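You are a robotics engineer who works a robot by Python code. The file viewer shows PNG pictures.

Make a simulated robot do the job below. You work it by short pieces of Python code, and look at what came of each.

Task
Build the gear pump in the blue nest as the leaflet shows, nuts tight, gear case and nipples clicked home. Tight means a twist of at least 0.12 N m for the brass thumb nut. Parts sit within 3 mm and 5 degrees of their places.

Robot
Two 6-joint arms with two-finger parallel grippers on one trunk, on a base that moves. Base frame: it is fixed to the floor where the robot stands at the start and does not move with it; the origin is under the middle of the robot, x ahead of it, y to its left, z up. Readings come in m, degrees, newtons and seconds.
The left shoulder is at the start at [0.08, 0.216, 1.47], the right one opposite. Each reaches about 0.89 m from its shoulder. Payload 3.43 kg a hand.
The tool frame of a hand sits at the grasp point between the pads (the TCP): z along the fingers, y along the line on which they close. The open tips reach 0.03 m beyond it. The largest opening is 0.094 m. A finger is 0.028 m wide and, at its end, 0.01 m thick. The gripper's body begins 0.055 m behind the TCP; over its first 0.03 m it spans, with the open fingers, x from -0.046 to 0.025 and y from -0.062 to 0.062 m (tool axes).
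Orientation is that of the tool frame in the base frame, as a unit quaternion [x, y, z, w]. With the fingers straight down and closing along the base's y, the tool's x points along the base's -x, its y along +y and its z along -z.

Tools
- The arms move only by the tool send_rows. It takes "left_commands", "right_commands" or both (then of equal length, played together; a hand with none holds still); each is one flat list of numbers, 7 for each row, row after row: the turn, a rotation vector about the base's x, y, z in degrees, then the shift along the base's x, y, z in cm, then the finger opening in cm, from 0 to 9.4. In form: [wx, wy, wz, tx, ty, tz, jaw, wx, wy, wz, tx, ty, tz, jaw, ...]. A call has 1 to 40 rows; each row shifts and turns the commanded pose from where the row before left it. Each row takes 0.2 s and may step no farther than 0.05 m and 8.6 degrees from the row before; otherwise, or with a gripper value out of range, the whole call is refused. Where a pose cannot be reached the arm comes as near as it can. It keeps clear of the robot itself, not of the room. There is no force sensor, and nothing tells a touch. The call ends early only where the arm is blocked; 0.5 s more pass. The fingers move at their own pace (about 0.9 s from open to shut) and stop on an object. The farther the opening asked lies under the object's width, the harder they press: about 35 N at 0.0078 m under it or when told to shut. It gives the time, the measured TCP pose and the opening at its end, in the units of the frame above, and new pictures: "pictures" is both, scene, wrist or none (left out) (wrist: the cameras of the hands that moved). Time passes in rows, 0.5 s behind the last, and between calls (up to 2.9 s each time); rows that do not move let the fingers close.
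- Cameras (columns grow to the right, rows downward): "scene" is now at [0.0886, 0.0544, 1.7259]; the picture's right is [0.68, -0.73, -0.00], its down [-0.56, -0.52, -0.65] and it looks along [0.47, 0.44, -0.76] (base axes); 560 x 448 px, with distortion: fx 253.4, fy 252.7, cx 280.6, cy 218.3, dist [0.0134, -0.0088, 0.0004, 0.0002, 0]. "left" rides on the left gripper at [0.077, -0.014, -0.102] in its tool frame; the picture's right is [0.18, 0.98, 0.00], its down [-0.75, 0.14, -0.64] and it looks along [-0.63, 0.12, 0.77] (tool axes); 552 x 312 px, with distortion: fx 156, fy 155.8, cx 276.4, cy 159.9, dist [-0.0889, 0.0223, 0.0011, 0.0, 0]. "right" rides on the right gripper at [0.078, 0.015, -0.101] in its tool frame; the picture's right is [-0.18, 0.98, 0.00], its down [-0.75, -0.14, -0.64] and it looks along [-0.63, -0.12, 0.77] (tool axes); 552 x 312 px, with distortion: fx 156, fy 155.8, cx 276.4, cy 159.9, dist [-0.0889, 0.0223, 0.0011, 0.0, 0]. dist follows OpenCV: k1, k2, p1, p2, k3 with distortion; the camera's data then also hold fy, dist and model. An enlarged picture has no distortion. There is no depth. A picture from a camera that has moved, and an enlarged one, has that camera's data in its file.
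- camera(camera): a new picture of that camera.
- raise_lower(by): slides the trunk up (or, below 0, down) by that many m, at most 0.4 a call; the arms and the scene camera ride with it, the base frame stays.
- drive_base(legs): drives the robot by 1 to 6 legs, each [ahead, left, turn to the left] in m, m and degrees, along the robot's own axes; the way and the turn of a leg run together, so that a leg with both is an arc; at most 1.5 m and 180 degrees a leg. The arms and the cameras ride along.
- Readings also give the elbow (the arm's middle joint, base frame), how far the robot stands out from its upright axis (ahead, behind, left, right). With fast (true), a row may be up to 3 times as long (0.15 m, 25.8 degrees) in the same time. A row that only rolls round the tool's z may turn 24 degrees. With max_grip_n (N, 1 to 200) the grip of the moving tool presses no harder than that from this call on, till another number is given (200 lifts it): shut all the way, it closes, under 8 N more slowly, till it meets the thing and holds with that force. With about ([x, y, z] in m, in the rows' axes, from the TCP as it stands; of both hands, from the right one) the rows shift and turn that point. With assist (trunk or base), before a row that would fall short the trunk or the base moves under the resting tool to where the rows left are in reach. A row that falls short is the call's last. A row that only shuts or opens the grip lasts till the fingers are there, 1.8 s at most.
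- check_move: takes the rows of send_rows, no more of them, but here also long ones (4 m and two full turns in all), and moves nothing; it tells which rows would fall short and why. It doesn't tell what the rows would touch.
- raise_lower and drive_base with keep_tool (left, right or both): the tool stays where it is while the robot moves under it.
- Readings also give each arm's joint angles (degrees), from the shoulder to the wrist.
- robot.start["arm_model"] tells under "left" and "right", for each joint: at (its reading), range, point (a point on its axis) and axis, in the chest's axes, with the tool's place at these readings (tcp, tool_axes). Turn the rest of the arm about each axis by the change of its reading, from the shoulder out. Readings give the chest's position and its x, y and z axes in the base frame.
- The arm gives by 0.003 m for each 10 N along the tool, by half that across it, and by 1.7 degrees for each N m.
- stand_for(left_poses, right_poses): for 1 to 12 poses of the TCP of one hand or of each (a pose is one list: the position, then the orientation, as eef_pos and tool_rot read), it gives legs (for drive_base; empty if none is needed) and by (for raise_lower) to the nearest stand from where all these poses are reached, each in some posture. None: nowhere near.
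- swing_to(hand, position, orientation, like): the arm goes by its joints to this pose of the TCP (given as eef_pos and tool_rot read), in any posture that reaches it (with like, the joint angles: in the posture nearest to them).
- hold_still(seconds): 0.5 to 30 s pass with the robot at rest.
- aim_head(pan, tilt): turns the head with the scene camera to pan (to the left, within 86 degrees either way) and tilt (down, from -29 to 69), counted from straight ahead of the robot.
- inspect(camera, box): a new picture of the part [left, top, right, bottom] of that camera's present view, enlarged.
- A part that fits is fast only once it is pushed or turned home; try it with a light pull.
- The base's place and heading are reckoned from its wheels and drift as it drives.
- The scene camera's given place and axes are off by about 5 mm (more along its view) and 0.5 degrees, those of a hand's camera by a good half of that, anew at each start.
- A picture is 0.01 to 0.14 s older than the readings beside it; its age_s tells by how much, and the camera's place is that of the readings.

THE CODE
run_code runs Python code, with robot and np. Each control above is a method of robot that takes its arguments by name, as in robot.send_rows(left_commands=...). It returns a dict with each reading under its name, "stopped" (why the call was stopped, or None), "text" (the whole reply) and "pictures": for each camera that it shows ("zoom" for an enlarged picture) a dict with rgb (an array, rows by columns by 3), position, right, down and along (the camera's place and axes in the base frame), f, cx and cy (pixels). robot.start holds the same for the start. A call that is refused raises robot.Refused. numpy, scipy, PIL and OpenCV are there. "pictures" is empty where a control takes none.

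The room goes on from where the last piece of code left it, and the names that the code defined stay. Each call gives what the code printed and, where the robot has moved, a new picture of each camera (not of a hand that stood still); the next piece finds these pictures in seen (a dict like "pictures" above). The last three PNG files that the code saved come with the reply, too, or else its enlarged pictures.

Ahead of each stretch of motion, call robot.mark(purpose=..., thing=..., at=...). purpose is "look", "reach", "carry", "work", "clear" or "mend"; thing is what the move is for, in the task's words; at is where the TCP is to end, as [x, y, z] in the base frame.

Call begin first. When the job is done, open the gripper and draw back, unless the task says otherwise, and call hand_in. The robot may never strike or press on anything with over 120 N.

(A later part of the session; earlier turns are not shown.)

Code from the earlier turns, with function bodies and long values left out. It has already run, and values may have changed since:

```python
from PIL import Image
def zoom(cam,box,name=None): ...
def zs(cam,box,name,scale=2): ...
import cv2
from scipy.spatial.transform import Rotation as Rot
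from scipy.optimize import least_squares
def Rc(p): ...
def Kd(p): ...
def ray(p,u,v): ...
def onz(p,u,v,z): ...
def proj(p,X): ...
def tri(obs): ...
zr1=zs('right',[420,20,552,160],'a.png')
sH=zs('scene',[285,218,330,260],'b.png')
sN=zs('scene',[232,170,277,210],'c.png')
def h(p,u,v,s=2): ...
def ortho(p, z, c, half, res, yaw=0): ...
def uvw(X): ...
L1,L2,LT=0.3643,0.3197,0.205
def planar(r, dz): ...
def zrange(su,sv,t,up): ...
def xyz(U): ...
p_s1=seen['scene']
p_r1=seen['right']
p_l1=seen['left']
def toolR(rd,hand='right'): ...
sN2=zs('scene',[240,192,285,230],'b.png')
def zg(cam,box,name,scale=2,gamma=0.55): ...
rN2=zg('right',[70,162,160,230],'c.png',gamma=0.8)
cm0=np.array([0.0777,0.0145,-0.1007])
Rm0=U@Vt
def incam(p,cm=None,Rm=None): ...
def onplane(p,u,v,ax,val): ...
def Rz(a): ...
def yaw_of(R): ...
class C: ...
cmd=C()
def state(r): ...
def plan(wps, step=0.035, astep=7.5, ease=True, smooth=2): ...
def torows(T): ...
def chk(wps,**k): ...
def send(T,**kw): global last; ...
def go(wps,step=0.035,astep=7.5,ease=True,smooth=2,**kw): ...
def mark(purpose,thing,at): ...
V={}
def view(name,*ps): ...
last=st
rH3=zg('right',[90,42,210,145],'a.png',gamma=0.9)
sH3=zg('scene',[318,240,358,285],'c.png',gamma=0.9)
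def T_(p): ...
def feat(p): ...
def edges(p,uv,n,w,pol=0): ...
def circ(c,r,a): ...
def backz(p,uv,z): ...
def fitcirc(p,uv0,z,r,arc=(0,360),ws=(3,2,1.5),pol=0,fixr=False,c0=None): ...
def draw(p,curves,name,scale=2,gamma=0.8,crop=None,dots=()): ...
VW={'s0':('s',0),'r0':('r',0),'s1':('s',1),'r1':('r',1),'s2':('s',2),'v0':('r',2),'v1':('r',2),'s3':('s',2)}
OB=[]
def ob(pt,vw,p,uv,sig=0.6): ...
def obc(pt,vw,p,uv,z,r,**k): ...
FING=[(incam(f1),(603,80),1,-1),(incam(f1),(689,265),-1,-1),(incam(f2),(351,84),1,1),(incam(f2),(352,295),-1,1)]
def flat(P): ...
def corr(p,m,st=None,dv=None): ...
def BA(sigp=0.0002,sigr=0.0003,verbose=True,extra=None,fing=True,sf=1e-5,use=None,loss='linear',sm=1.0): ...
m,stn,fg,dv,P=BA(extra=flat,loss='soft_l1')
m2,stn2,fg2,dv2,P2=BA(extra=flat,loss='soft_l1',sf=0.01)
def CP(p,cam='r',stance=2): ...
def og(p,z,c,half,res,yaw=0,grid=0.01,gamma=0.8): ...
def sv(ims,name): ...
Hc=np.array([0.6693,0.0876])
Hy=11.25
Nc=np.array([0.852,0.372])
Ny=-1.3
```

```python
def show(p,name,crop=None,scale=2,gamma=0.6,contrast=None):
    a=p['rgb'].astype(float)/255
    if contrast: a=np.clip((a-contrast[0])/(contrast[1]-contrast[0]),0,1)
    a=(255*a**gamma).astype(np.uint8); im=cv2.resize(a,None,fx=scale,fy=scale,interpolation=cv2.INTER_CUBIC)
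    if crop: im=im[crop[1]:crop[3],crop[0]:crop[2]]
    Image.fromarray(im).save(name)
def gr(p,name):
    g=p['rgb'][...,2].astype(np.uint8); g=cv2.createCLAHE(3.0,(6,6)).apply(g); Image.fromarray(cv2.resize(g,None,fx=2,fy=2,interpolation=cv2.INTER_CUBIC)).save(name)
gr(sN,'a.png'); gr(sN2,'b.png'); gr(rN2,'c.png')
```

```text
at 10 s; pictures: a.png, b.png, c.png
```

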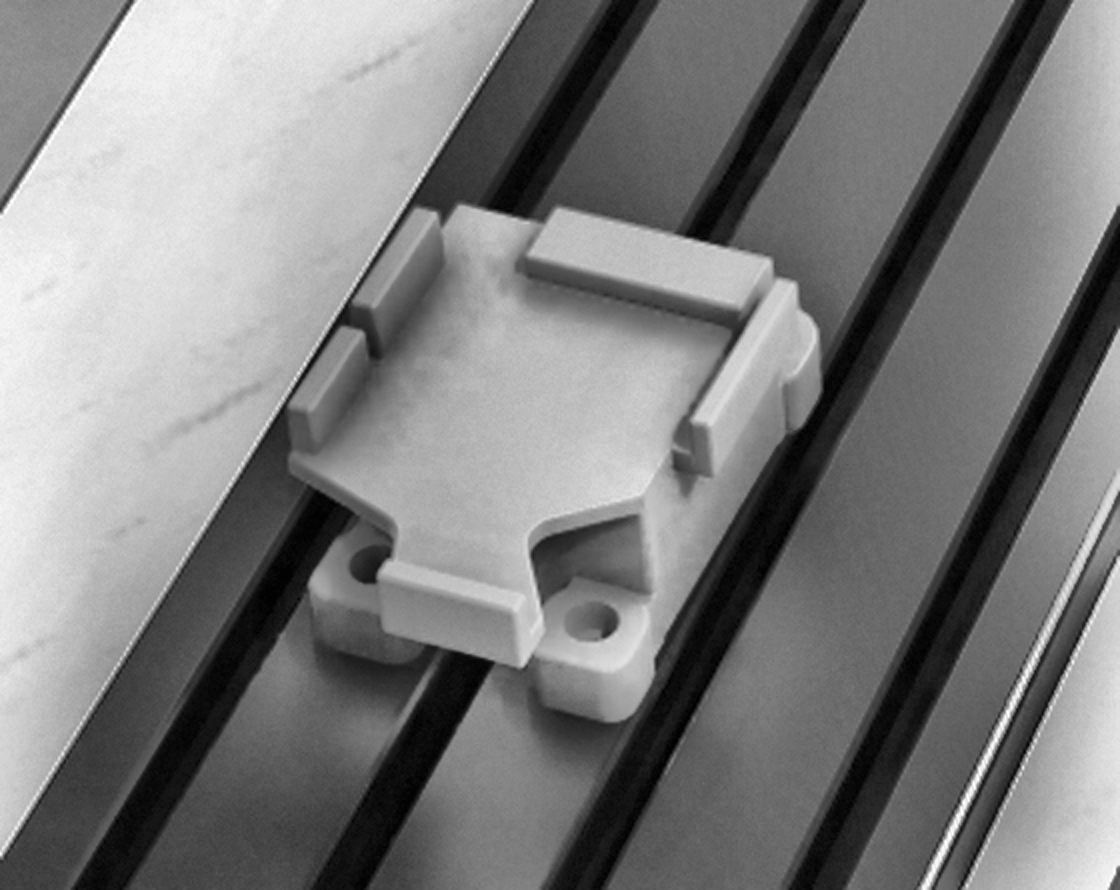

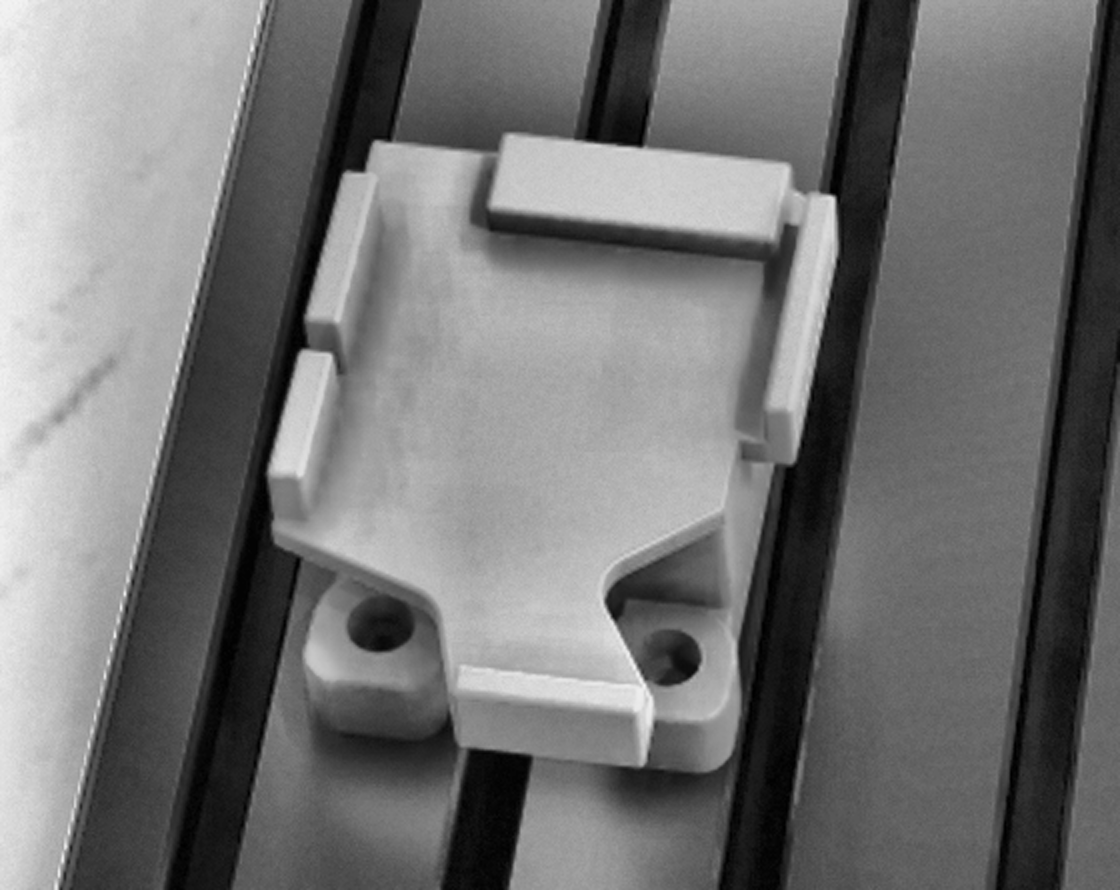

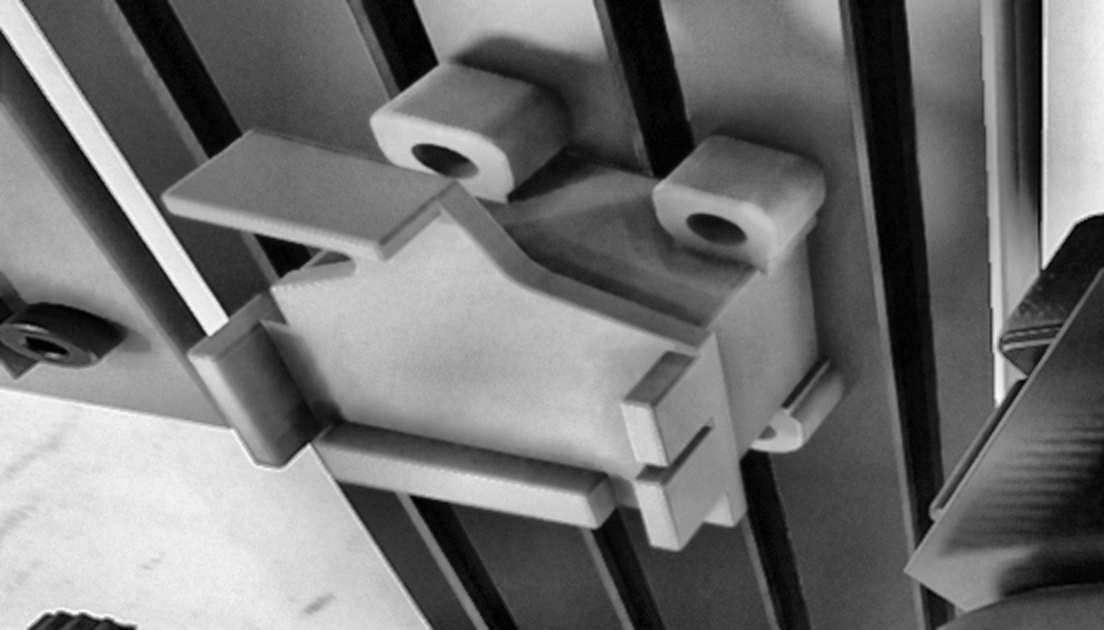

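```python
qa,qb,qc=CP(sN,'s',0),CP(sN2,'s'),CP(rN2)
NP={'floorFL':[(457,204),(373,141),(732,528)],'floorNL':[(290,461),(272,527),(697,351)],'floorR':[(644,495),(723,512),(272,287)],
'blkFL':[(556,207),(506,134),(595,529)],'blkNL':[(526,256),(486,209),(588,496)],'blkNLb':[(527,276),(488,229),(609,477)],'blkNRb':[(742,329),(777,259),(339,422)],'blkNR':[(743,310),(779,238),(312,444)],
'l1NO':[(289,402),(269,474),(652,407)],'l1NI':[(305,407),(298,477),(623,401)],'l1FO':[(342,326),(303,350),(668,467)],'l1FI':[(364,331),(333,352),(641,461)],
'l2NO':[(352,303),(305,318),(662,481)],'l2NI':[(371,308),(335,321),(636,476)],'l2FO':[(417,207),(347,172),(677,551)],'l2FI':[(438,212),(375,174),(651,545)],
'rNI':[(691,416),(765,410),(214,361)],'rNO':[(708,421),(792,413),(189,355)],'rFI':[(778,279),(807,195),(279,468)],'rFO':[(797,283),(836,197),(256,463)],
'fLO':[(379,575),(454,691),(381,249)],'fRO':[(517,610),(637,711),(164,196)],'fLI':[(388,560),(457,667),(386,261)],'fRI':[(525,594),(641,687),(170,211)],
'fLOb':[(383,630),(459,746),(457,183)],'fROb':[(522,668),(641,768),(254,130)],'l1NIb':[(314,453),(306,519),(668,351)]}
NX={}
for k,v in NP.items():
    X,e=tri([h(q,*uv) for q,uv in zip((qa,qb,qc),v)]); NX[k]=X
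    print(k,X,np.round(np.array(e)*1000,1),np.round(Rz(3.2)[:2,:2]@(X[:2]-Nc)*1000,1))
```

```text
floorFL [0.9166 0.4088 0.9411] [1.2 0.5 0.6] [62.5 40.3]
floorNL [0.8357 0.4137 0.9402] [1.6 0.9 0.8] [-18.6  40.7]
floorR [0.8455 0.3412 0.9401] [0.5 0.3 0.3] [ -4.8 -31.1]
blkFL [0.9154 0.3855 0.9469] [1.  0.5 0.6] [62.5 17. ]
blkNL [0.8999 0.3867 0.9462] [1.  0.4 0.6] [47.  17.3]
blkNLb [0.8999 0.3869 0.941 ] [1.2 0.2 1.1] [47.  17.6]
blkNRb [0.8972 0.3382 0.9409] [1.  0.4 0.8] [ 47.  -31.2]
blkNR [0.8974 0.3377 0.9462] [1.1 0.5 0.7] [ 47.2 -31.7]
l1NO [0.8384 0.4134 0.9525] [0.4 0.3 0.2] [-15.9  40.6]
l1NI [0.8375 0.409  0.953 ] [0.4 0.4 0.1] [-16.6  36.1]
l1FO [0.8633 0.4119 0.9523] [1.  0.4 0.6] [ 9.1 40.4]
l1FI [0.8633 0.407  0.9522] [1.  0.5 0.5] [ 9.4 35.6]
l2NO [0.8681 0.4115 0.9541] [0.7 1.  0.4] [13.9 40.3]
l2NI [0.8678 0.4068 0.9541] [0.7 0.9 0.4] [13.8 35.7]
l2FO [0.8989 0.4094 0.9548] [1.  0.4 0.6] [44.8 39.9]
l2FI [0.8987 0.4046 0.9547] [0.9 0.6 0.4] [44.8 35.1]
rNI [0.8598 0.3357 0.9497] [0.2 0.2 0.2] [  9.8 -35.9]
rNO [0.8596 0.3316 0.9495] [0.1 0.3 0.3] [  9.9 -39.9]
rFI [0.9044 0.3329 0.9495] [0.9 0.6 0.5] [ 54.5 -36.1]
rFO [0.9046 0.3285 0.9492] [0.7 0.2 0.5] [ 55.  -40.5]
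fLO [0.7998 0.3786 0.9512] [0.9 0.2 0.8] [-52.5   3.7]
fRO [0.7982 0.3493 0.9511] [0.7 0.4 0.3] [-52.4 -25.6]
fLI [0.804  0.3785 0.9513] [0.9 0.5 0.5] [-48.3   3.8]
fRI [0.8024 0.3491 0.9515] [0.6 0.5 0.2] [-48.3 -25.6]
fLOb [0.799  0.379  0.9365] [0.9 0.3 0.6] [-53.3   4. ]
fROb [0.7975 0.3494 0.9359] [0.9 0.4 0.5] [-53.2 -25.6]
l1NIb [0.8375 0.4087 0.941 ] [0.8 0.5 0.3] [-16.5  35.8]
at 10 s; pictures: none, as the robot has not moved
```

```python
G=Hc+Rz(Hy)[:2,:2]@[0.002,0]
for rr,zz in [(0.285,0.975),(0.40,1.0),(0.53,1.025),(0.55,1.10)]: print(planar(rr,1.4694-zz-LT))
mark('reach','pump housing',(G[0],G[1],0.929))
r=go([(G[0],G[1]+0.01,0.992,Hy),(G[0],G[1],0.972,Hy)],step=0.03)
rH4=zg('right',[215,75,335,150],'a.png',gamma=0.9)
```

```text
(np.float64(-9.946631139321942), np.float64(119.98441428849176), np.float64(110.03778314916983), np.float64(0.4061740513622209))
(np.float64(8.880082099630913), np.float64(103.74371367332476), np.float64(112.62379577295567), np.float64(0.4794865587271452))
(np.float64(30.321479390826468), np.float64(76.18703453643387), np.float64(106.50851392726034), np.float64(0.5815602806244595))
(np.float64(36.915994917041324), np.float64(78.54709162136916), np.float64(115.4630865384105), np.float64(0.5740447369325844))
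t=11.9 tcp [0.6711 0.0862 0.9722] yaw 11.41 tilt(0.14,0.21) w=0.0942 J=[37.6, -10.0, 0.0, 119.3, 0.1, -109.2, -13.9] chest z 1.4694 | cmd [0.6713 0.088  0.972 ] yaw 11.25
at 12 s; pictures: scene, right, a.png
```

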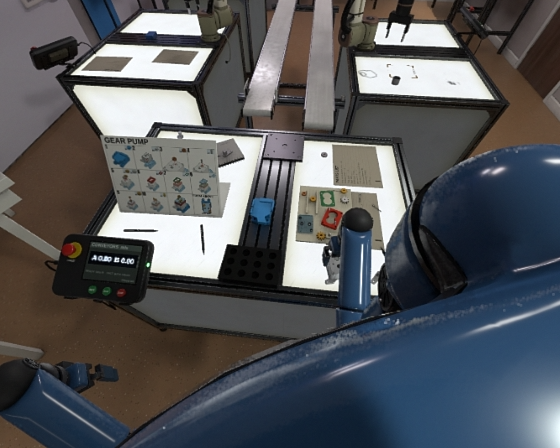

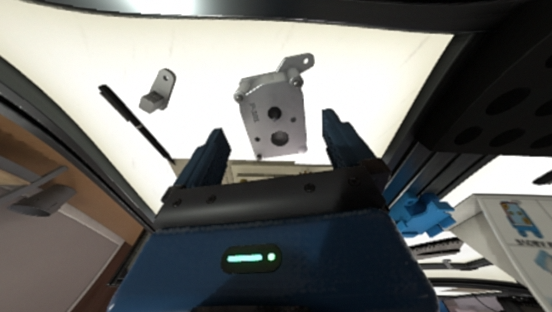

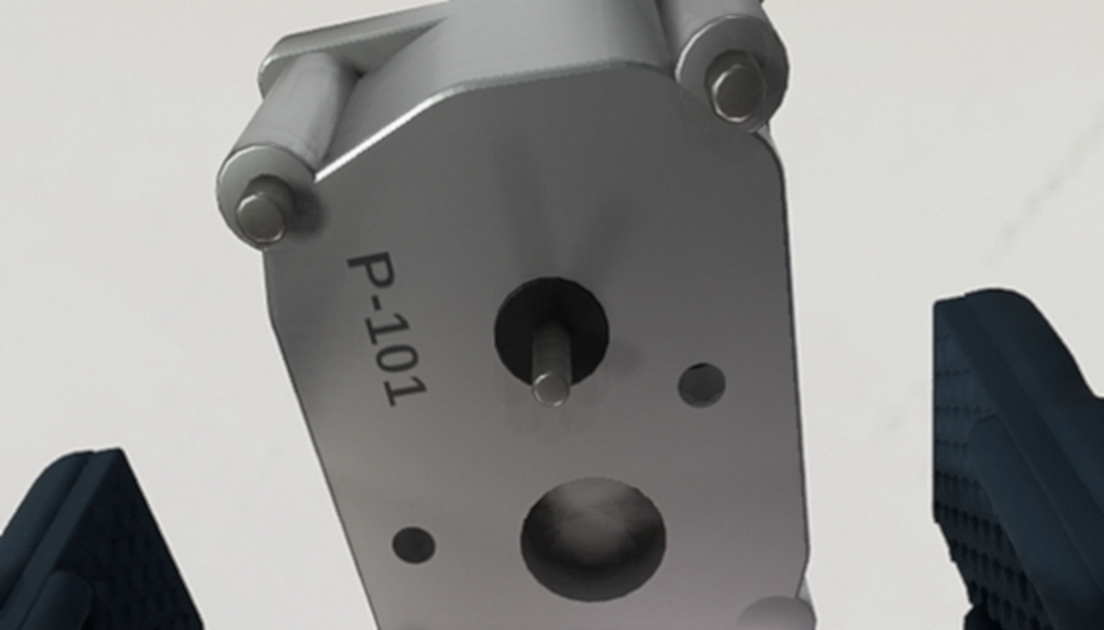

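```python
rN4=zg('right',[375,180,465,245],'a.png',gamma=0.7)
rL4=zg('right',[235,45,325,100],'b.png',gamma=0.9)
view('v2',rH4,rN4,rL4); VW['v2']=('r',2)
for k,uv in dict(hL=(701,385),hR=(413,545),bore=(593,539),sb=(551,333)).items(): obc(k,'v2',rH4,uv,0.928,dict(lug=.003,hL=.003,hR=.003,bore=.0102,sb=.0073)[k])
for k,uv in dict(st=(550,389),pNL=(738,94),pNR=(259,218)).items(): ob(k,'v2',rH4,uv,0.7)
MS=[]
def toolpose(p,rec=None):
    q=T_(p); R=Rc(q)@Rm0.T; return q['position']-R@cm0,R
def tp(p):
    o,R=toolpose(p); return 'tool(cam) %s yaw %.2f tilt (%.2f,%.2f)'%(o,np.degrees(np.arctan2(-R[1,0],-R[0,0])),np.degrees(R[0,2]),np.degrees(R[1,2]))
for k in V: print(k,tp(V[k]['p'][0]),V[k]['cmd'])
```

```text
hL v2 r=0.0029 res=0.04 [0.3 0.1]
hR v2 r=0.0029 res=0.03 [0.3 0.2]
bore v2 r=0.0098 res=0.05 [-0.   2.7]
sb v2 r=0.0069 res=0.15 [0.1 1.1]
v0 tool(cam) [0.5806 0.5957 0.9992] yaw 34.97 tilt (0.01,-0.01) [ 0.5813  0.5969  0.9995 35.05  ]
v1 tool(cam) [0.663  0.2392 0.9974] yaw 16.90 tilt (0.24,0.15) [ 0.665  0.24   1.    17.   ]
v2 tool(cam) [0.6699 0.0857 0.9713] yaw 11.40 tilt (0.06,0.15) [ 0.6713  0.088   0.972  11.25  ]
at 12 s; pictures: a.png, b.png
```

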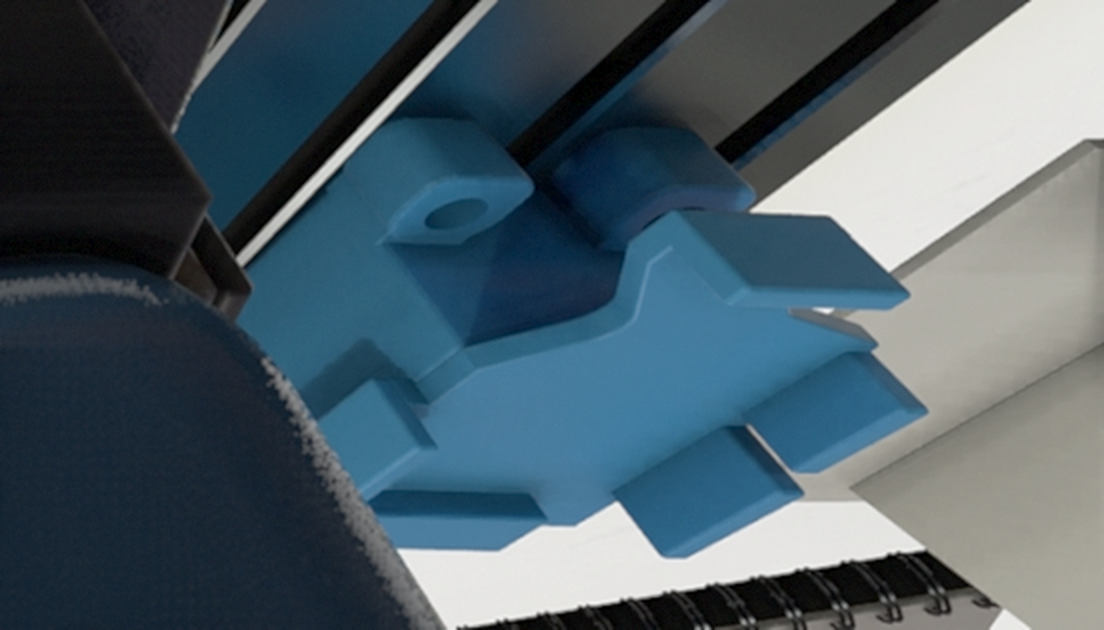

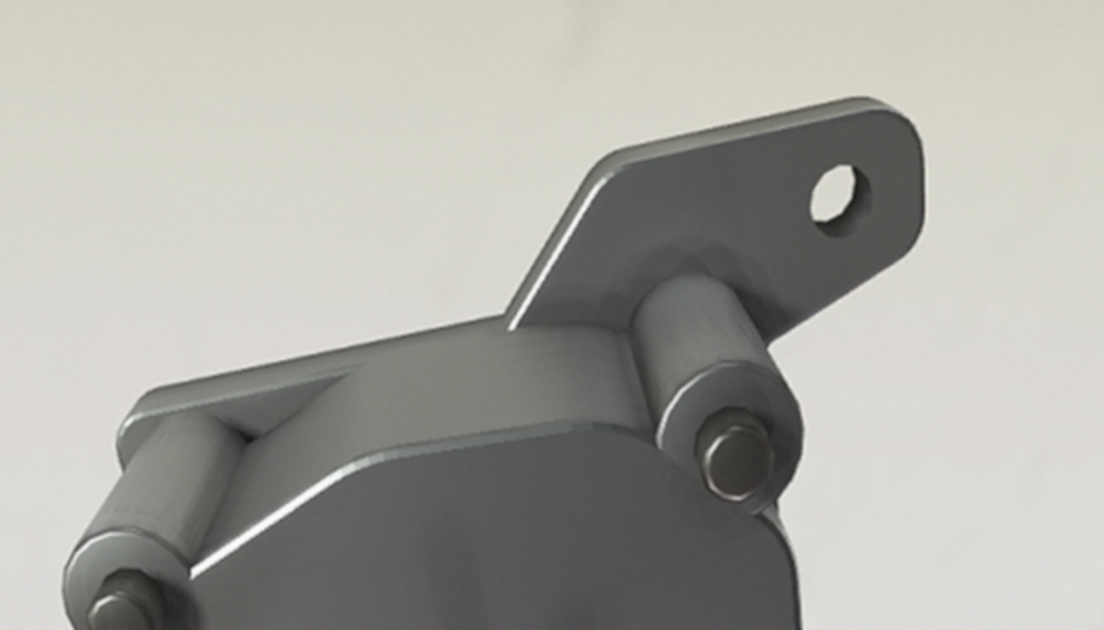

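```python
OB[:]=[o for o in OB if o[0] not in('NfwL','NfwR','Nr1','Nr2','Nl1','Nl2','NbL','NbR')]
for k,v in NP.items():
    for vw,p,uv in zip(('s0','s2','v0'),(sN,sN2,rN2),v): ob('N'+k,vw,p,uv,1.0)
for k,uv in dict(hR=(456,213),floorR=(474,368),fRO=(727,300),fLO=(910,294),fLI=(893,307),fROb=(673,210),fLOb=(829,216),floorNL=(878,345),l1NO=(928,410),l1NI=(908,413),l1FI=(795,471),l1FO=(817,471),l2NO=(803,493),l2NI=(785,494),l2FI=(666,557),l2FO=(686,557),rNI=(437,447),rNO=(418,446),blkNL=(546,518),blkFL=(499,549),blkNLb=(525,493),l1NIb=(853,353)).items(): ob('N'+k,'v2',rN4,uv,1.0)
ob('lug','v2',rL4,(841,201),0.5)
m,stn,fg,dv,P=BA(extra=flat,loss='soft_l1')
for k,v in P.items():
    if k[0]=='N': print(k,v,np.round(Rz(3.2)[:2,:2]@(v[:2]-Nc)*1000,1))
for k in ('pNL','pNR','pFR','bore','sb','st','hL','hR','lug'): print(k,P[k],np.round(Rz(-Hy)[:2,:2]@(P[k][:2]-Hc)*1000,2))
```

```text
cost 123.68696523212924 283 4
scene [ 0.0055  0.004  -0.005  -0.0047 -0.0024  0.0079 -0.    ] [0.0011 0.0016 0.001  0.0016 0.0012 0.001  0.    ]
right [ 0.0032  0.0026  0.0003 -0.0039  0.0022  0.0029  0.    ] [0.0002 0.0007 0.0007 0.0018 0.0008 0.0007 0.    ]
cam in tool [ 0.075   0.0172 -0.1022]
{0: array([ 0.002 , -0.001 , -0.0229]), 1: array([-0., -0.,  0.]), 2: None} [0.001  0.0137 0.03  ] [0.0008 0.0003 0.0004]
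r0 [ 0.0001  0.     -0.      0.      0.0001 -0.0001]
s0 [-0.0001 -0.      0.      0.0001  0.0001  0.0001]
s2 [ 0.     -0.     -0.0001 -0.0001  0.0001 -0.0001]
s3 [ 0.0001  0.      0.      0.     -0.0002  0.    ]
v0 [-0.     -0.0001 -0.0002 -0.      0.0001 -0.    ]
v1 [ 0.0001  0.0002  0.0004  0.     -0.0002  0.0001]
v2 [-0.0002 -0.0001 -0.0001  0.0001 -0.      0.    ]
  big pNR s0 [0.6405 1.8898]
  big pNL r0 [-0.2485  1.9484]
  big trNL s0 [-0.3556  2.2046]
  big trNL v1 [-0.0381  2.4749]
  big NfloorNL s0 [-0.3001 -2.5612]
  big NfRO s2 [ 2.4318 -1.6311]
  big NblkNLb v0 [ 0.3414 -2.4241]
  big NfRO v2 [ 3.7532 -5.4918]
NblkFL [0.9143 0.3848 0.9467] [61.5 16.2]
NblkNL [0.8988 0.3859 0.946 ] [46.  16.5]
NblkNLb [0.8991 0.3861 0.9405] [46.3 16.7]
NblkNR [0.8961 0.337  0.9462] [ 46.  -32.4]
NblkNRb [0.8959 0.3376 0.9409] [ 45.8 -31.9]
NfLI [0.8025 0.3779 0.9517] [-49.7   3.2]
NfLO [0.7985 0.378  0.9514] [-53.7   3. ]
NfLOb [0.7982 0.3782 0.9364] [-54.1   3.2]
NfRI [0.8011 0.3485 0.9517] [-49.5 -26.3]
NfRO [0.7979 0.3482 0.9508] [-52.6 -26.8]
NfROb [0.7963 0.3488 0.9362] [-54.3 -26.2]
NfloorFL [0.9156 0.4081 0.9411] [61.5 39.6]
NfloorNL [0.8349 0.4129 0.9405] [-19.4  39.9]
NfloorR [0.8443 0.3406 0.9401] [ -5.9 -31.8]
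NhL [0.8363 0.3983 0.9125] [-17.1  25.4]
NhR [0.8335 0.3498 0.9124] [-17.3 -23.2]
Nl1FI [0.8619 0.4063 0.9525] [ 8.  34.8]
Nl1FO [0.8621 0.4112 0.9524] [ 7.9 39.7]
Nl1NI [0.8367 0.4082 0.9529] [-17.3  35.3]
Nl1NIb [0.8363 0.408  0.9414] [-17.7  35.1]
Nl1NO [0.8372 0.4127 0.9525] [-17.   39.8]
Nl2FI [0.8974 0.4039 0.9548] [43.6 34.4]
Nl2FO [0.8978 0.4087 0.9547] [43.6 39.2]
Nl2NI [0.8666 0.4062 0.9546] [12.6 35. ]
Nl2NO [0.8671 0.4108 0.9542] [13.  39.6]
NrFI [0.9029 0.3323 0.9497] [ 53.1 -36.7]
NrFO [0.9033 0.3279 0.9493] [ 53.7 -41.2]
NrNI [0.8585 0.335  0.9495] [  8.6 -36.6]
NrNO [0.8583 0.331  0.9494] [  8.6 -40.6]
pNL [0.6267 0.1066 0.9357] [-38.09  26.91]
pNR [0.6397 0.0558 0.9354] [-35.23 -25.44]
pFR [0.7088 0.0694 0.9351] [ 35.17 -25.52]
bore [0.6846 0.0933 0.9294] [16.08  2.62]
sb [0.6551 0.0875 0.9296] [-13.93   2.64]
st [0.6551 0.0875 0.9442] [-13.89   2.68]
hL [0.6616 0.1061 0.9294] [-3.92 19.69]
hR [0.6853 0.0689 0.9294] [ 12.02 -21.46]
lug [0.6148 0.1205 0.8893] [-47.01  42.88]
at 12 s; pictures: none, as the robot has not moved
```

```python
Hc=(P['pNL'][:2]+P['pFR'][:2])/2; d=P['bore']-P['sb']; Hy=np.degrees(np.arctan2(d[1],d[0])); print(Hc,Hy)
rH4b=zg('right',[220,50,330,170],'b.png',gamma=0.9)
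sv([og(CP(rH4b),0.9295,Hc,[0.055,0.045],0.00015,Hy),og(CP(rH3),0.9295,Hc,[0.055,0.045],0.00015,Hy)],'a.png')
```

```text
[0.6677 0.088 ] 11.208271864457554
at 12 s; pictures: b.png, a.png
```

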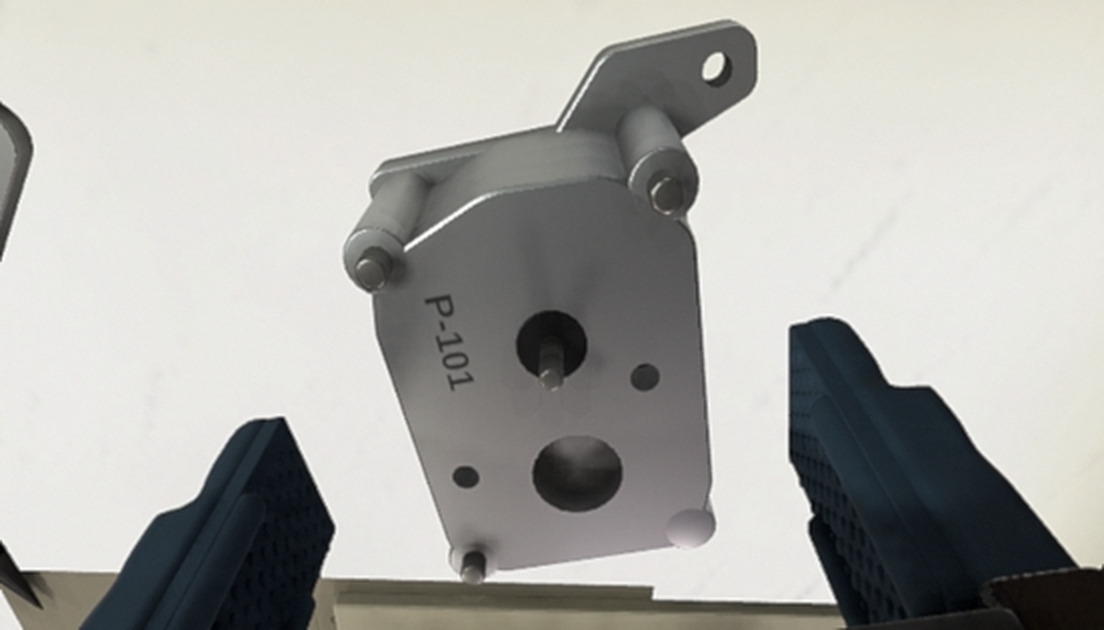

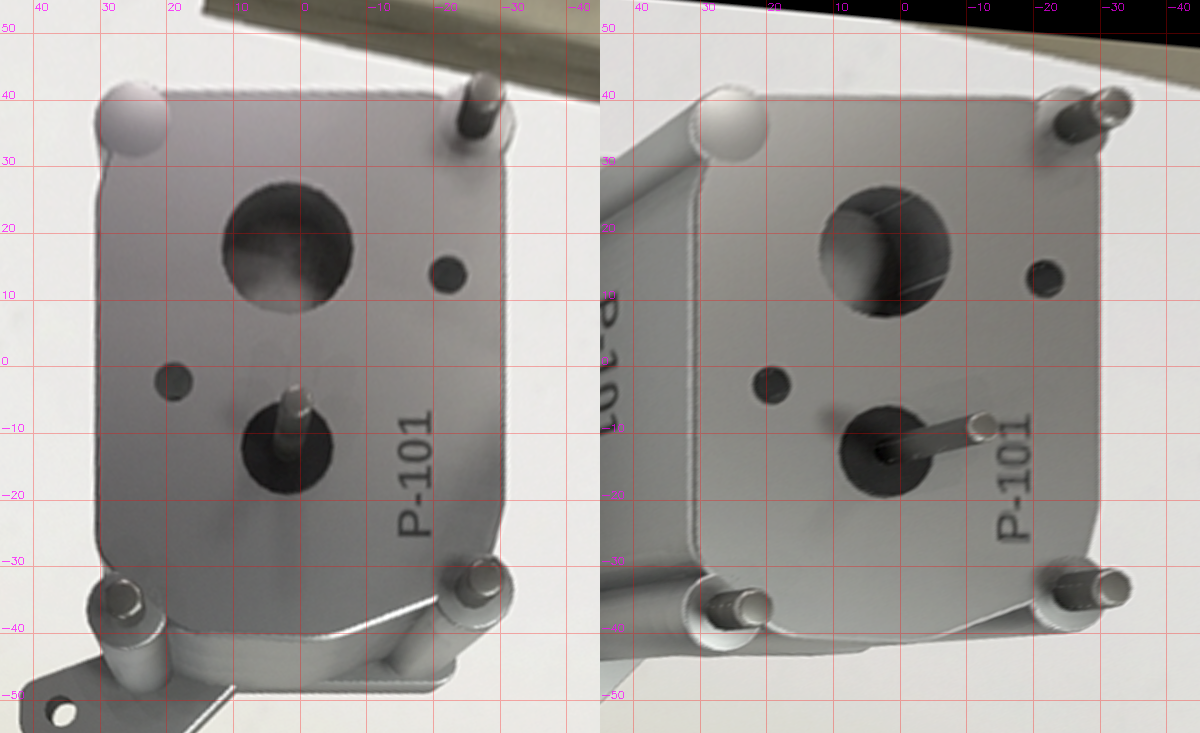

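```python
cmd.p=cmd.p+np.array([-0.0007,-0.0012,-0.0003])
def fingpos(p):
    o,R=toolpose(p); return o+R@np.array([fg[0],0,0])
def err(p): return fingpos(p)-cmd.p
G=Hc+Rz(Hy)[:2,:2]@[0.003,0]
e=err(rH4); print(e)
tgt=np.array([G[0],G[1],0.930])-e
go([(tgt[0],tgt[1],0.955,Hy-0.15,8.6),(tgt[0],tgt[1],tgt[2],Hy-0.15,7.6)],step=0.015,smooth=1)
r=go([(None,None,None,None,5.0)])
rH5=zg('right',[215,75,335,175],'a.png',gamma=0.9); print(tp(rH5))
```

```text
[-0.0016 -0.0012 -0.0004]
t=13.0 tcp [0.6732 0.0893 0.9297] yaw 11.05 tilt(0.00,0.00) w=0.0759 J=[36.7, -10.6, 0.0, 112.4, 0.0, -101.9, -12.7] chest z 1.4694 | cmd [0.6723 0.0898 0.9304] yaw 11.06
t=13.7 tcp [0.6732 0.0893 0.9293] yaw 11.05 tilt(0.00,0.00) w=0.0666 J=[36.7, -10.6, 0.0, 112.4, 0.0, -101.8, -12.7] chest z 1.4694 | cmd [0.6723 0.0898 0.9304] yaw 11.06
tool(cam) [0.6708 0.0903 0.9296] yaw 11.08 tilt (0.01,-0.02)
at 14 s; pictures: scene, right, a.png
```

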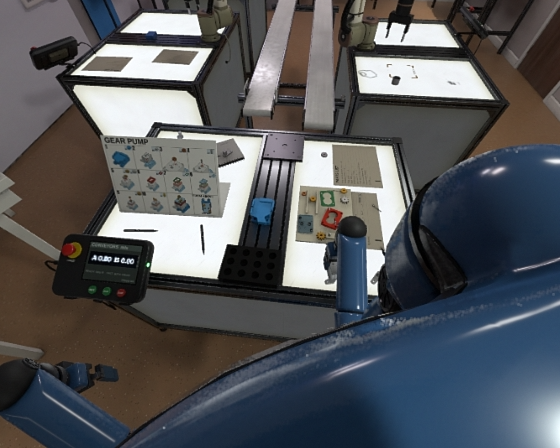

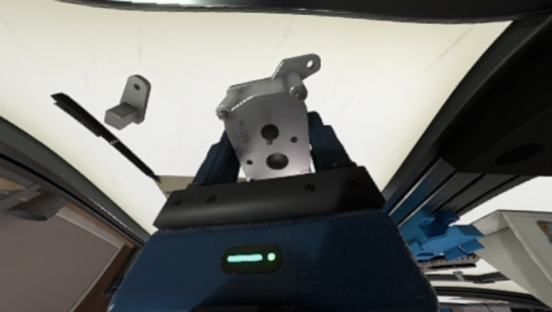

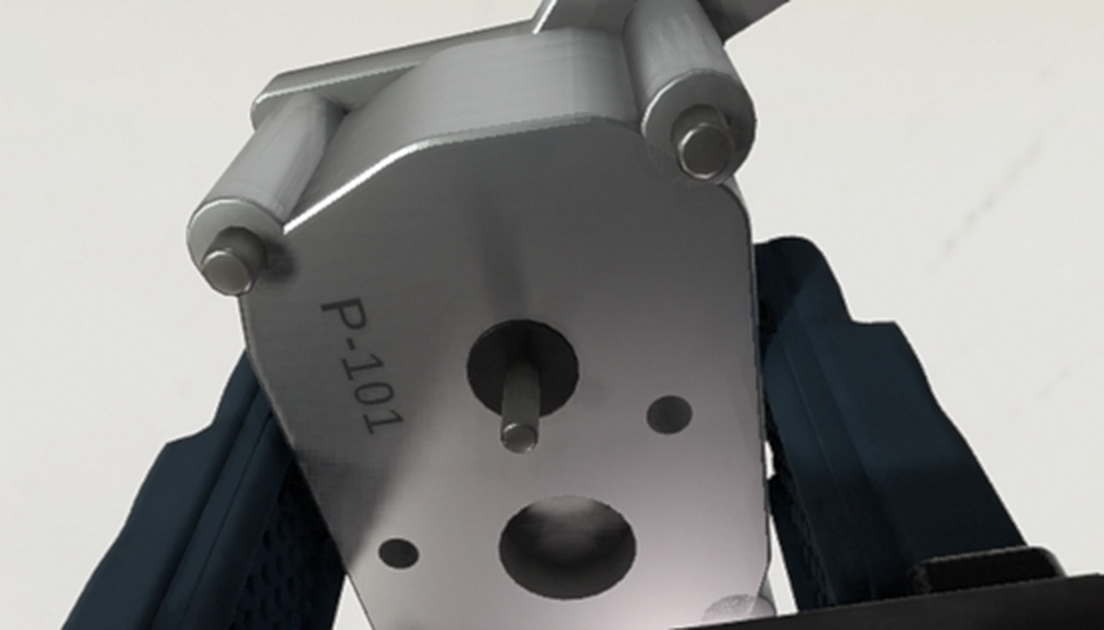

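```python
r=robot.camera(camera='right'); print(r['text'])
rH5=zg('right',[215,75,335,175],'a.png',gamma=0.9); print(tp(rH5))
q=CP(rH5)
for k,uv in dict(hL=(669,414),hR=(398,553),bore=(567,547),sb=(523,369)).items():
    f=fitcirc(q,uv,0.9295,dict(hL=.003,hR=.003,bore=.0099,sb=.007)[k]); print(k,f['c'],f['r'],(f['c']-P[k])*1000)
sg=zg('scene',[315,235,375,295],'b.png')
```

```text
taken
tool(cam) [0.6708 0.0903 0.9296] yaw 11.08 tilt (0.01,-0.02)
hL [0.6597 0.1072 0.9295] 0.0028801040203830478 [-1.9288  1.1023  0.1078]
hR [0.6833 0.0702 0.9295] 0.002804440436141047 [-1.9687  1.3452  0.133 ]
bore [0.6825 0.0945 0.9295] 0.00977954312921642 [-2.0293  1.1827  0.1371]
sb [0.6534 0.0887 0.9295] 0.006937802754729068 [-1.751   1.2109 -0.0714]
at 14 s; pictures: a.png, b.png
```

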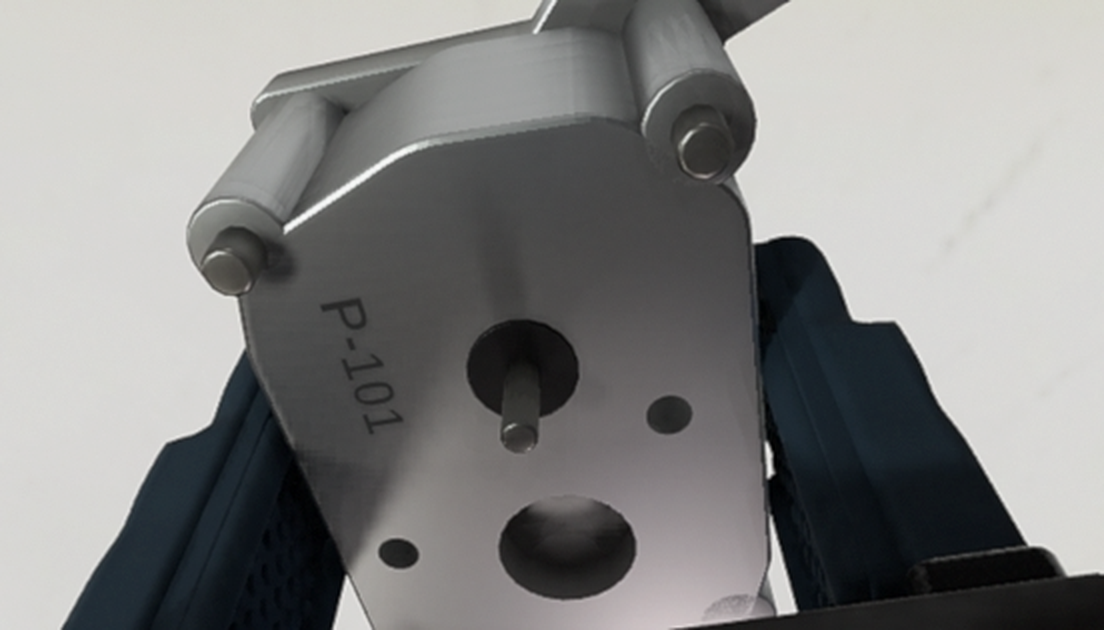

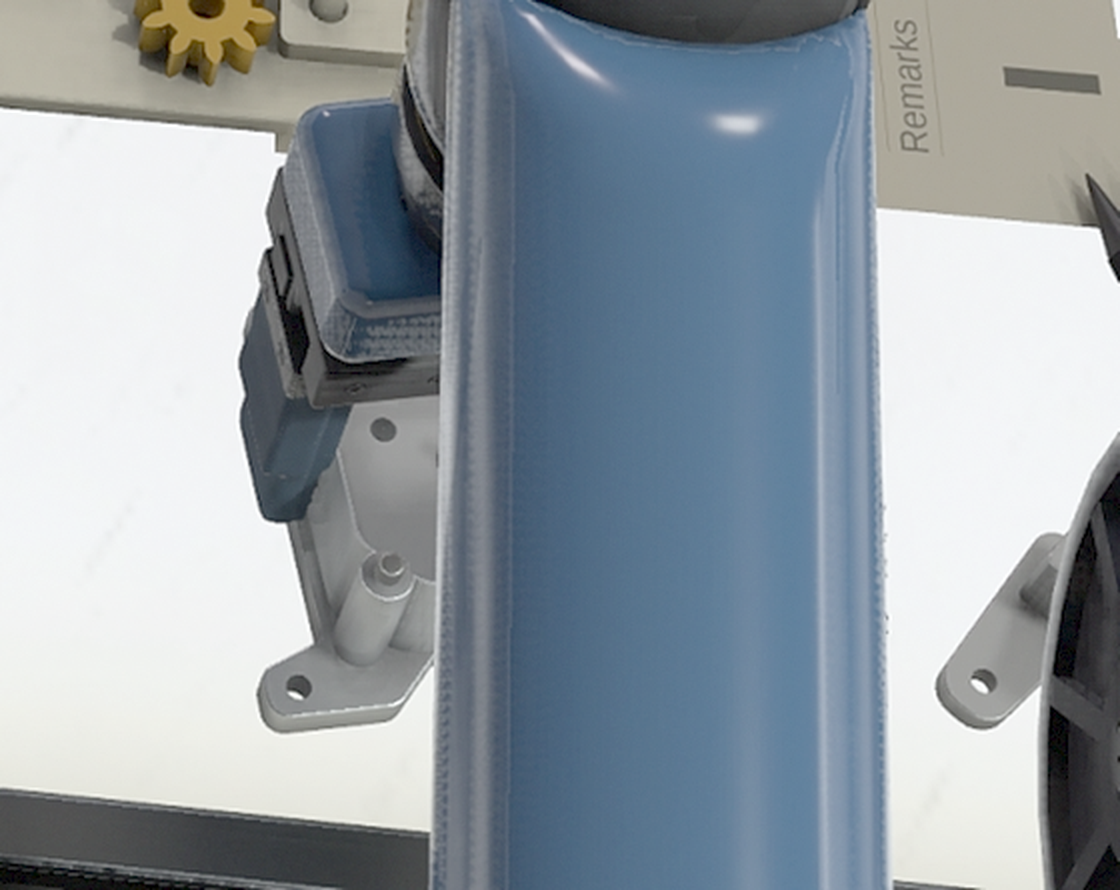

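```python
pl2=robot.camera(camera='left')['pictures']['left']
S0=robot.start['pictures']
for nm,ps in [('scene',[S0['scene'],p_s1]),('right',[S0['right'],p_r1,rN2]),('left',[S0['left'],p_l1,pl2])]:
    for p in ps: print(nm,p['position'],p['right'][2],p['down'][2],p['along'][2])
for a,b in [(S0['right'],S0['left']),(p_r1,p_l1),(rN2,pl2),(S0['right'],S0['scene']),(p_r1,p_s1)]:
    print(Rc(a).T@(b['position']-a['position']),Rot.from_matrix(Rc(a).T@Rc(b)).as_rotvec())
```

```text
scene [0.0886 0.0544 1.7259] -0.0001 -0.6467 -0.7627
scene [-0.0061  0.352   1.726 ] -0.0009 -0.6477 -0.7619
right [0.4481 0.0929 1.1002] 0.0001 0.6413 -0.7672
right [0.1397 0.6798 1.0998] 0.0022 0.6408 -0.7677
right [0.2268 0.7241 1.0999] -0.0002 0.6415 -0.7672
left [0.2546 0.3391 1.1024] -0.0004 0.6442 -0.7649
left [-0.1699  0.6411  1.1022] -0.0003 0.6424 -0.7663
left [-0.0841  0.6832  1.1016] -0.0014 0.6405 -0.768
[ 0.2065 -0.1792 -0.1527] [-0.0036  0.2376 -0.284 ]
[ 0.2086 -0.1769 -0.1502] [-0.0018  0.2357 -0.2856]
[ 0.2078 -0.179  -0.152 ] [ 0.001   0.236  -0.2845]
[-0.1038  0.1356 -0.7022] [0.7534 0.008  2.3186]
[-0.1031  0.1379 -0.7008] [0.7527 0.0086 2.3179]
at 14 s; pictures: none, as the robot has not moved
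```

```python
view('v3',rH5)
wps=[(0.675,0.092,0.985,11),(0.78,0.22,1.008,3),(0.8504,0.3713,1.025,-3.2),(0.8504,0.3713,1.012,-3.2)]
c=chk(wps,step=0.03)
mark('carry','pump housing',(0.8504,0.3713,0.99))
if 'every row' in c['text']:
    r=go(wps,step=0.03)
    a6=zg('right',[200,40,350,180],'a.png',gamma=0.7); print(tp(a6))
    s6=zg('scene',[235,180,295,235],'b.png',gamma=0.7)
```

```text
every row is in reach
t=17.2 tcp [0.8513 0.3733 1.0112] yaw -3.02 tilt(-0.28,-0.17) w=0.0498 J=[4.5, 32.1, 0.0, 70.5, -0.1, -102.9, 33.5] chest z 1.4694 | cmd [0.8504 0.3713 1.012 ] yaw -3.20
tool(cam) [0.8509 0.3732 1.0114] yaw -2.86 tilt (-0.25,-0.20)
at 17 s; pictures: scene, right, a.png, b.png
```

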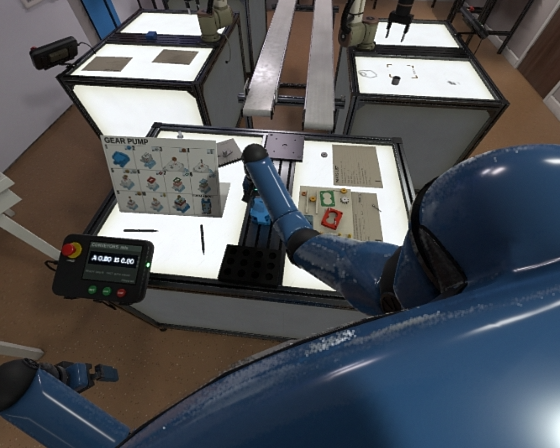

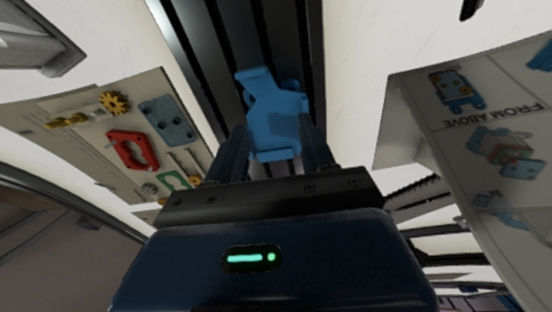

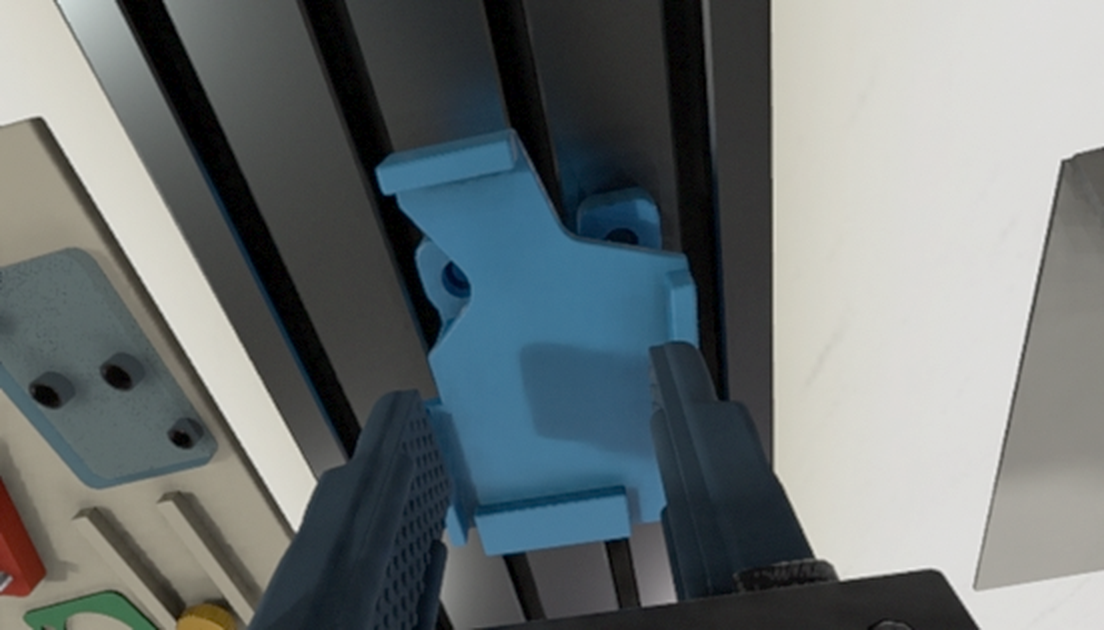

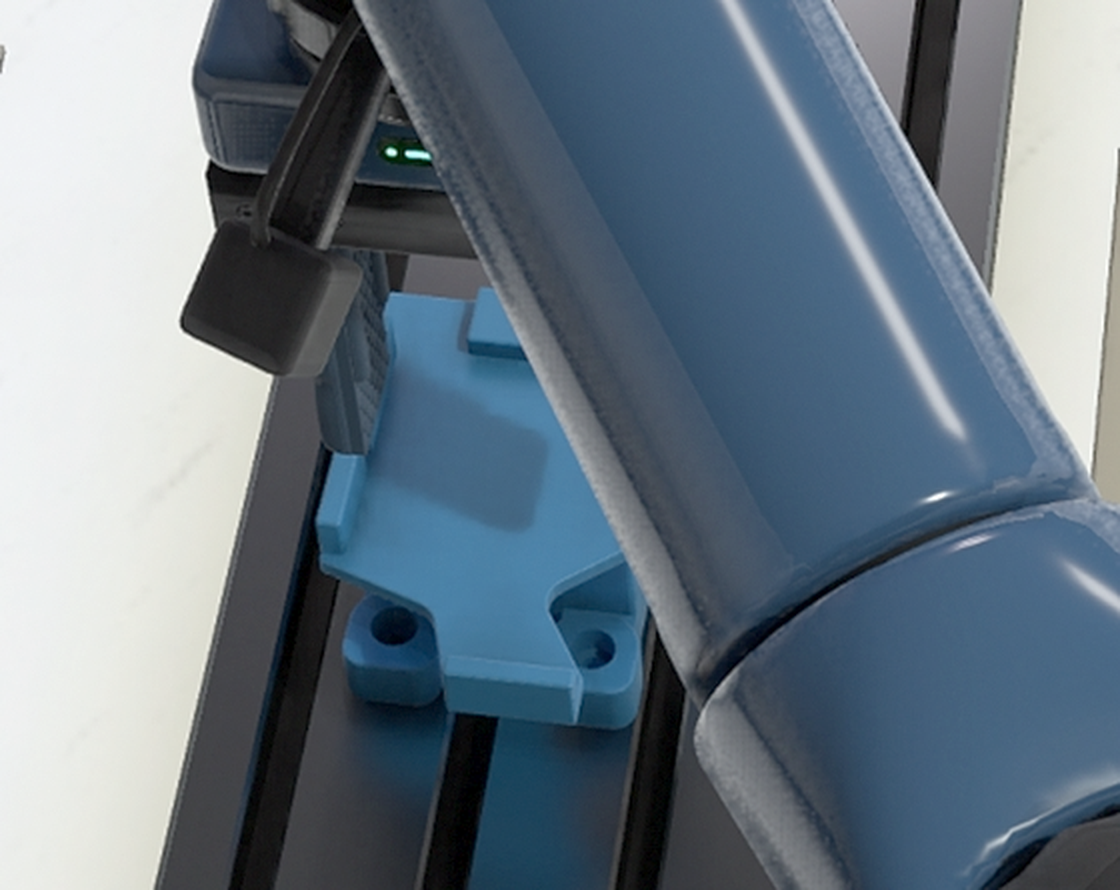

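```python
view('v4',a6)
b1=zg('right',[0,0,130,100],'a.png',gamma=0.8)
b2=zg('scene',[290,215,400,300],'b.png',gamma=0.8)
b3=zg('right',[30,60,215,200],'c.png',gamma=0.8)
print(last['text'])
```

```text
time_s: 17.2
left_eef_pos: [-0.0556, 0.7585, 0.9987]
left_tool_rot: [-0.498, 0.867, 0.001, 0.0]
left_gripper_width: 0.0939
left_joint angles: [28.9, -8.1, 0.0, 122.7, 0.0, -114.6, -28.9]
left_elbow: [-0.0645, 0.454, 1.1028]
right_eef_pos: [0.6174, 0.6949, 1.0112]
right_tool_rot: [-0.188, 0.982, -0.002, -0.002]
right_gripper_width: 0.0498
right_joint angles: [4.5, 32.1, 0.0, 70.5, -0.1, -102.9, 33.5]
right_elbow: [0.4369, 0.4342, 1.1836]
right joints allow a turn about the tool's z of: [130.0, -200.0]
trunk travel left (down, up): [-0.802, 0.038]
robot x, y, heading: [0.082, 0.2926, 59.9]
stands out: [0.669, 0.405, 0.417, 0.356]
chest position: [0.0824, 0.2908, 1.4694]
chest axes: [[0.5052, 0.863, 0.0], [-0.863, 0.5052, 0.0002], [0.0002, -0.0001, 1.0]]
head pan, tilt: [-30.0, 55.0]
at 17 s; pictures: a.png, b.png, c.png
```

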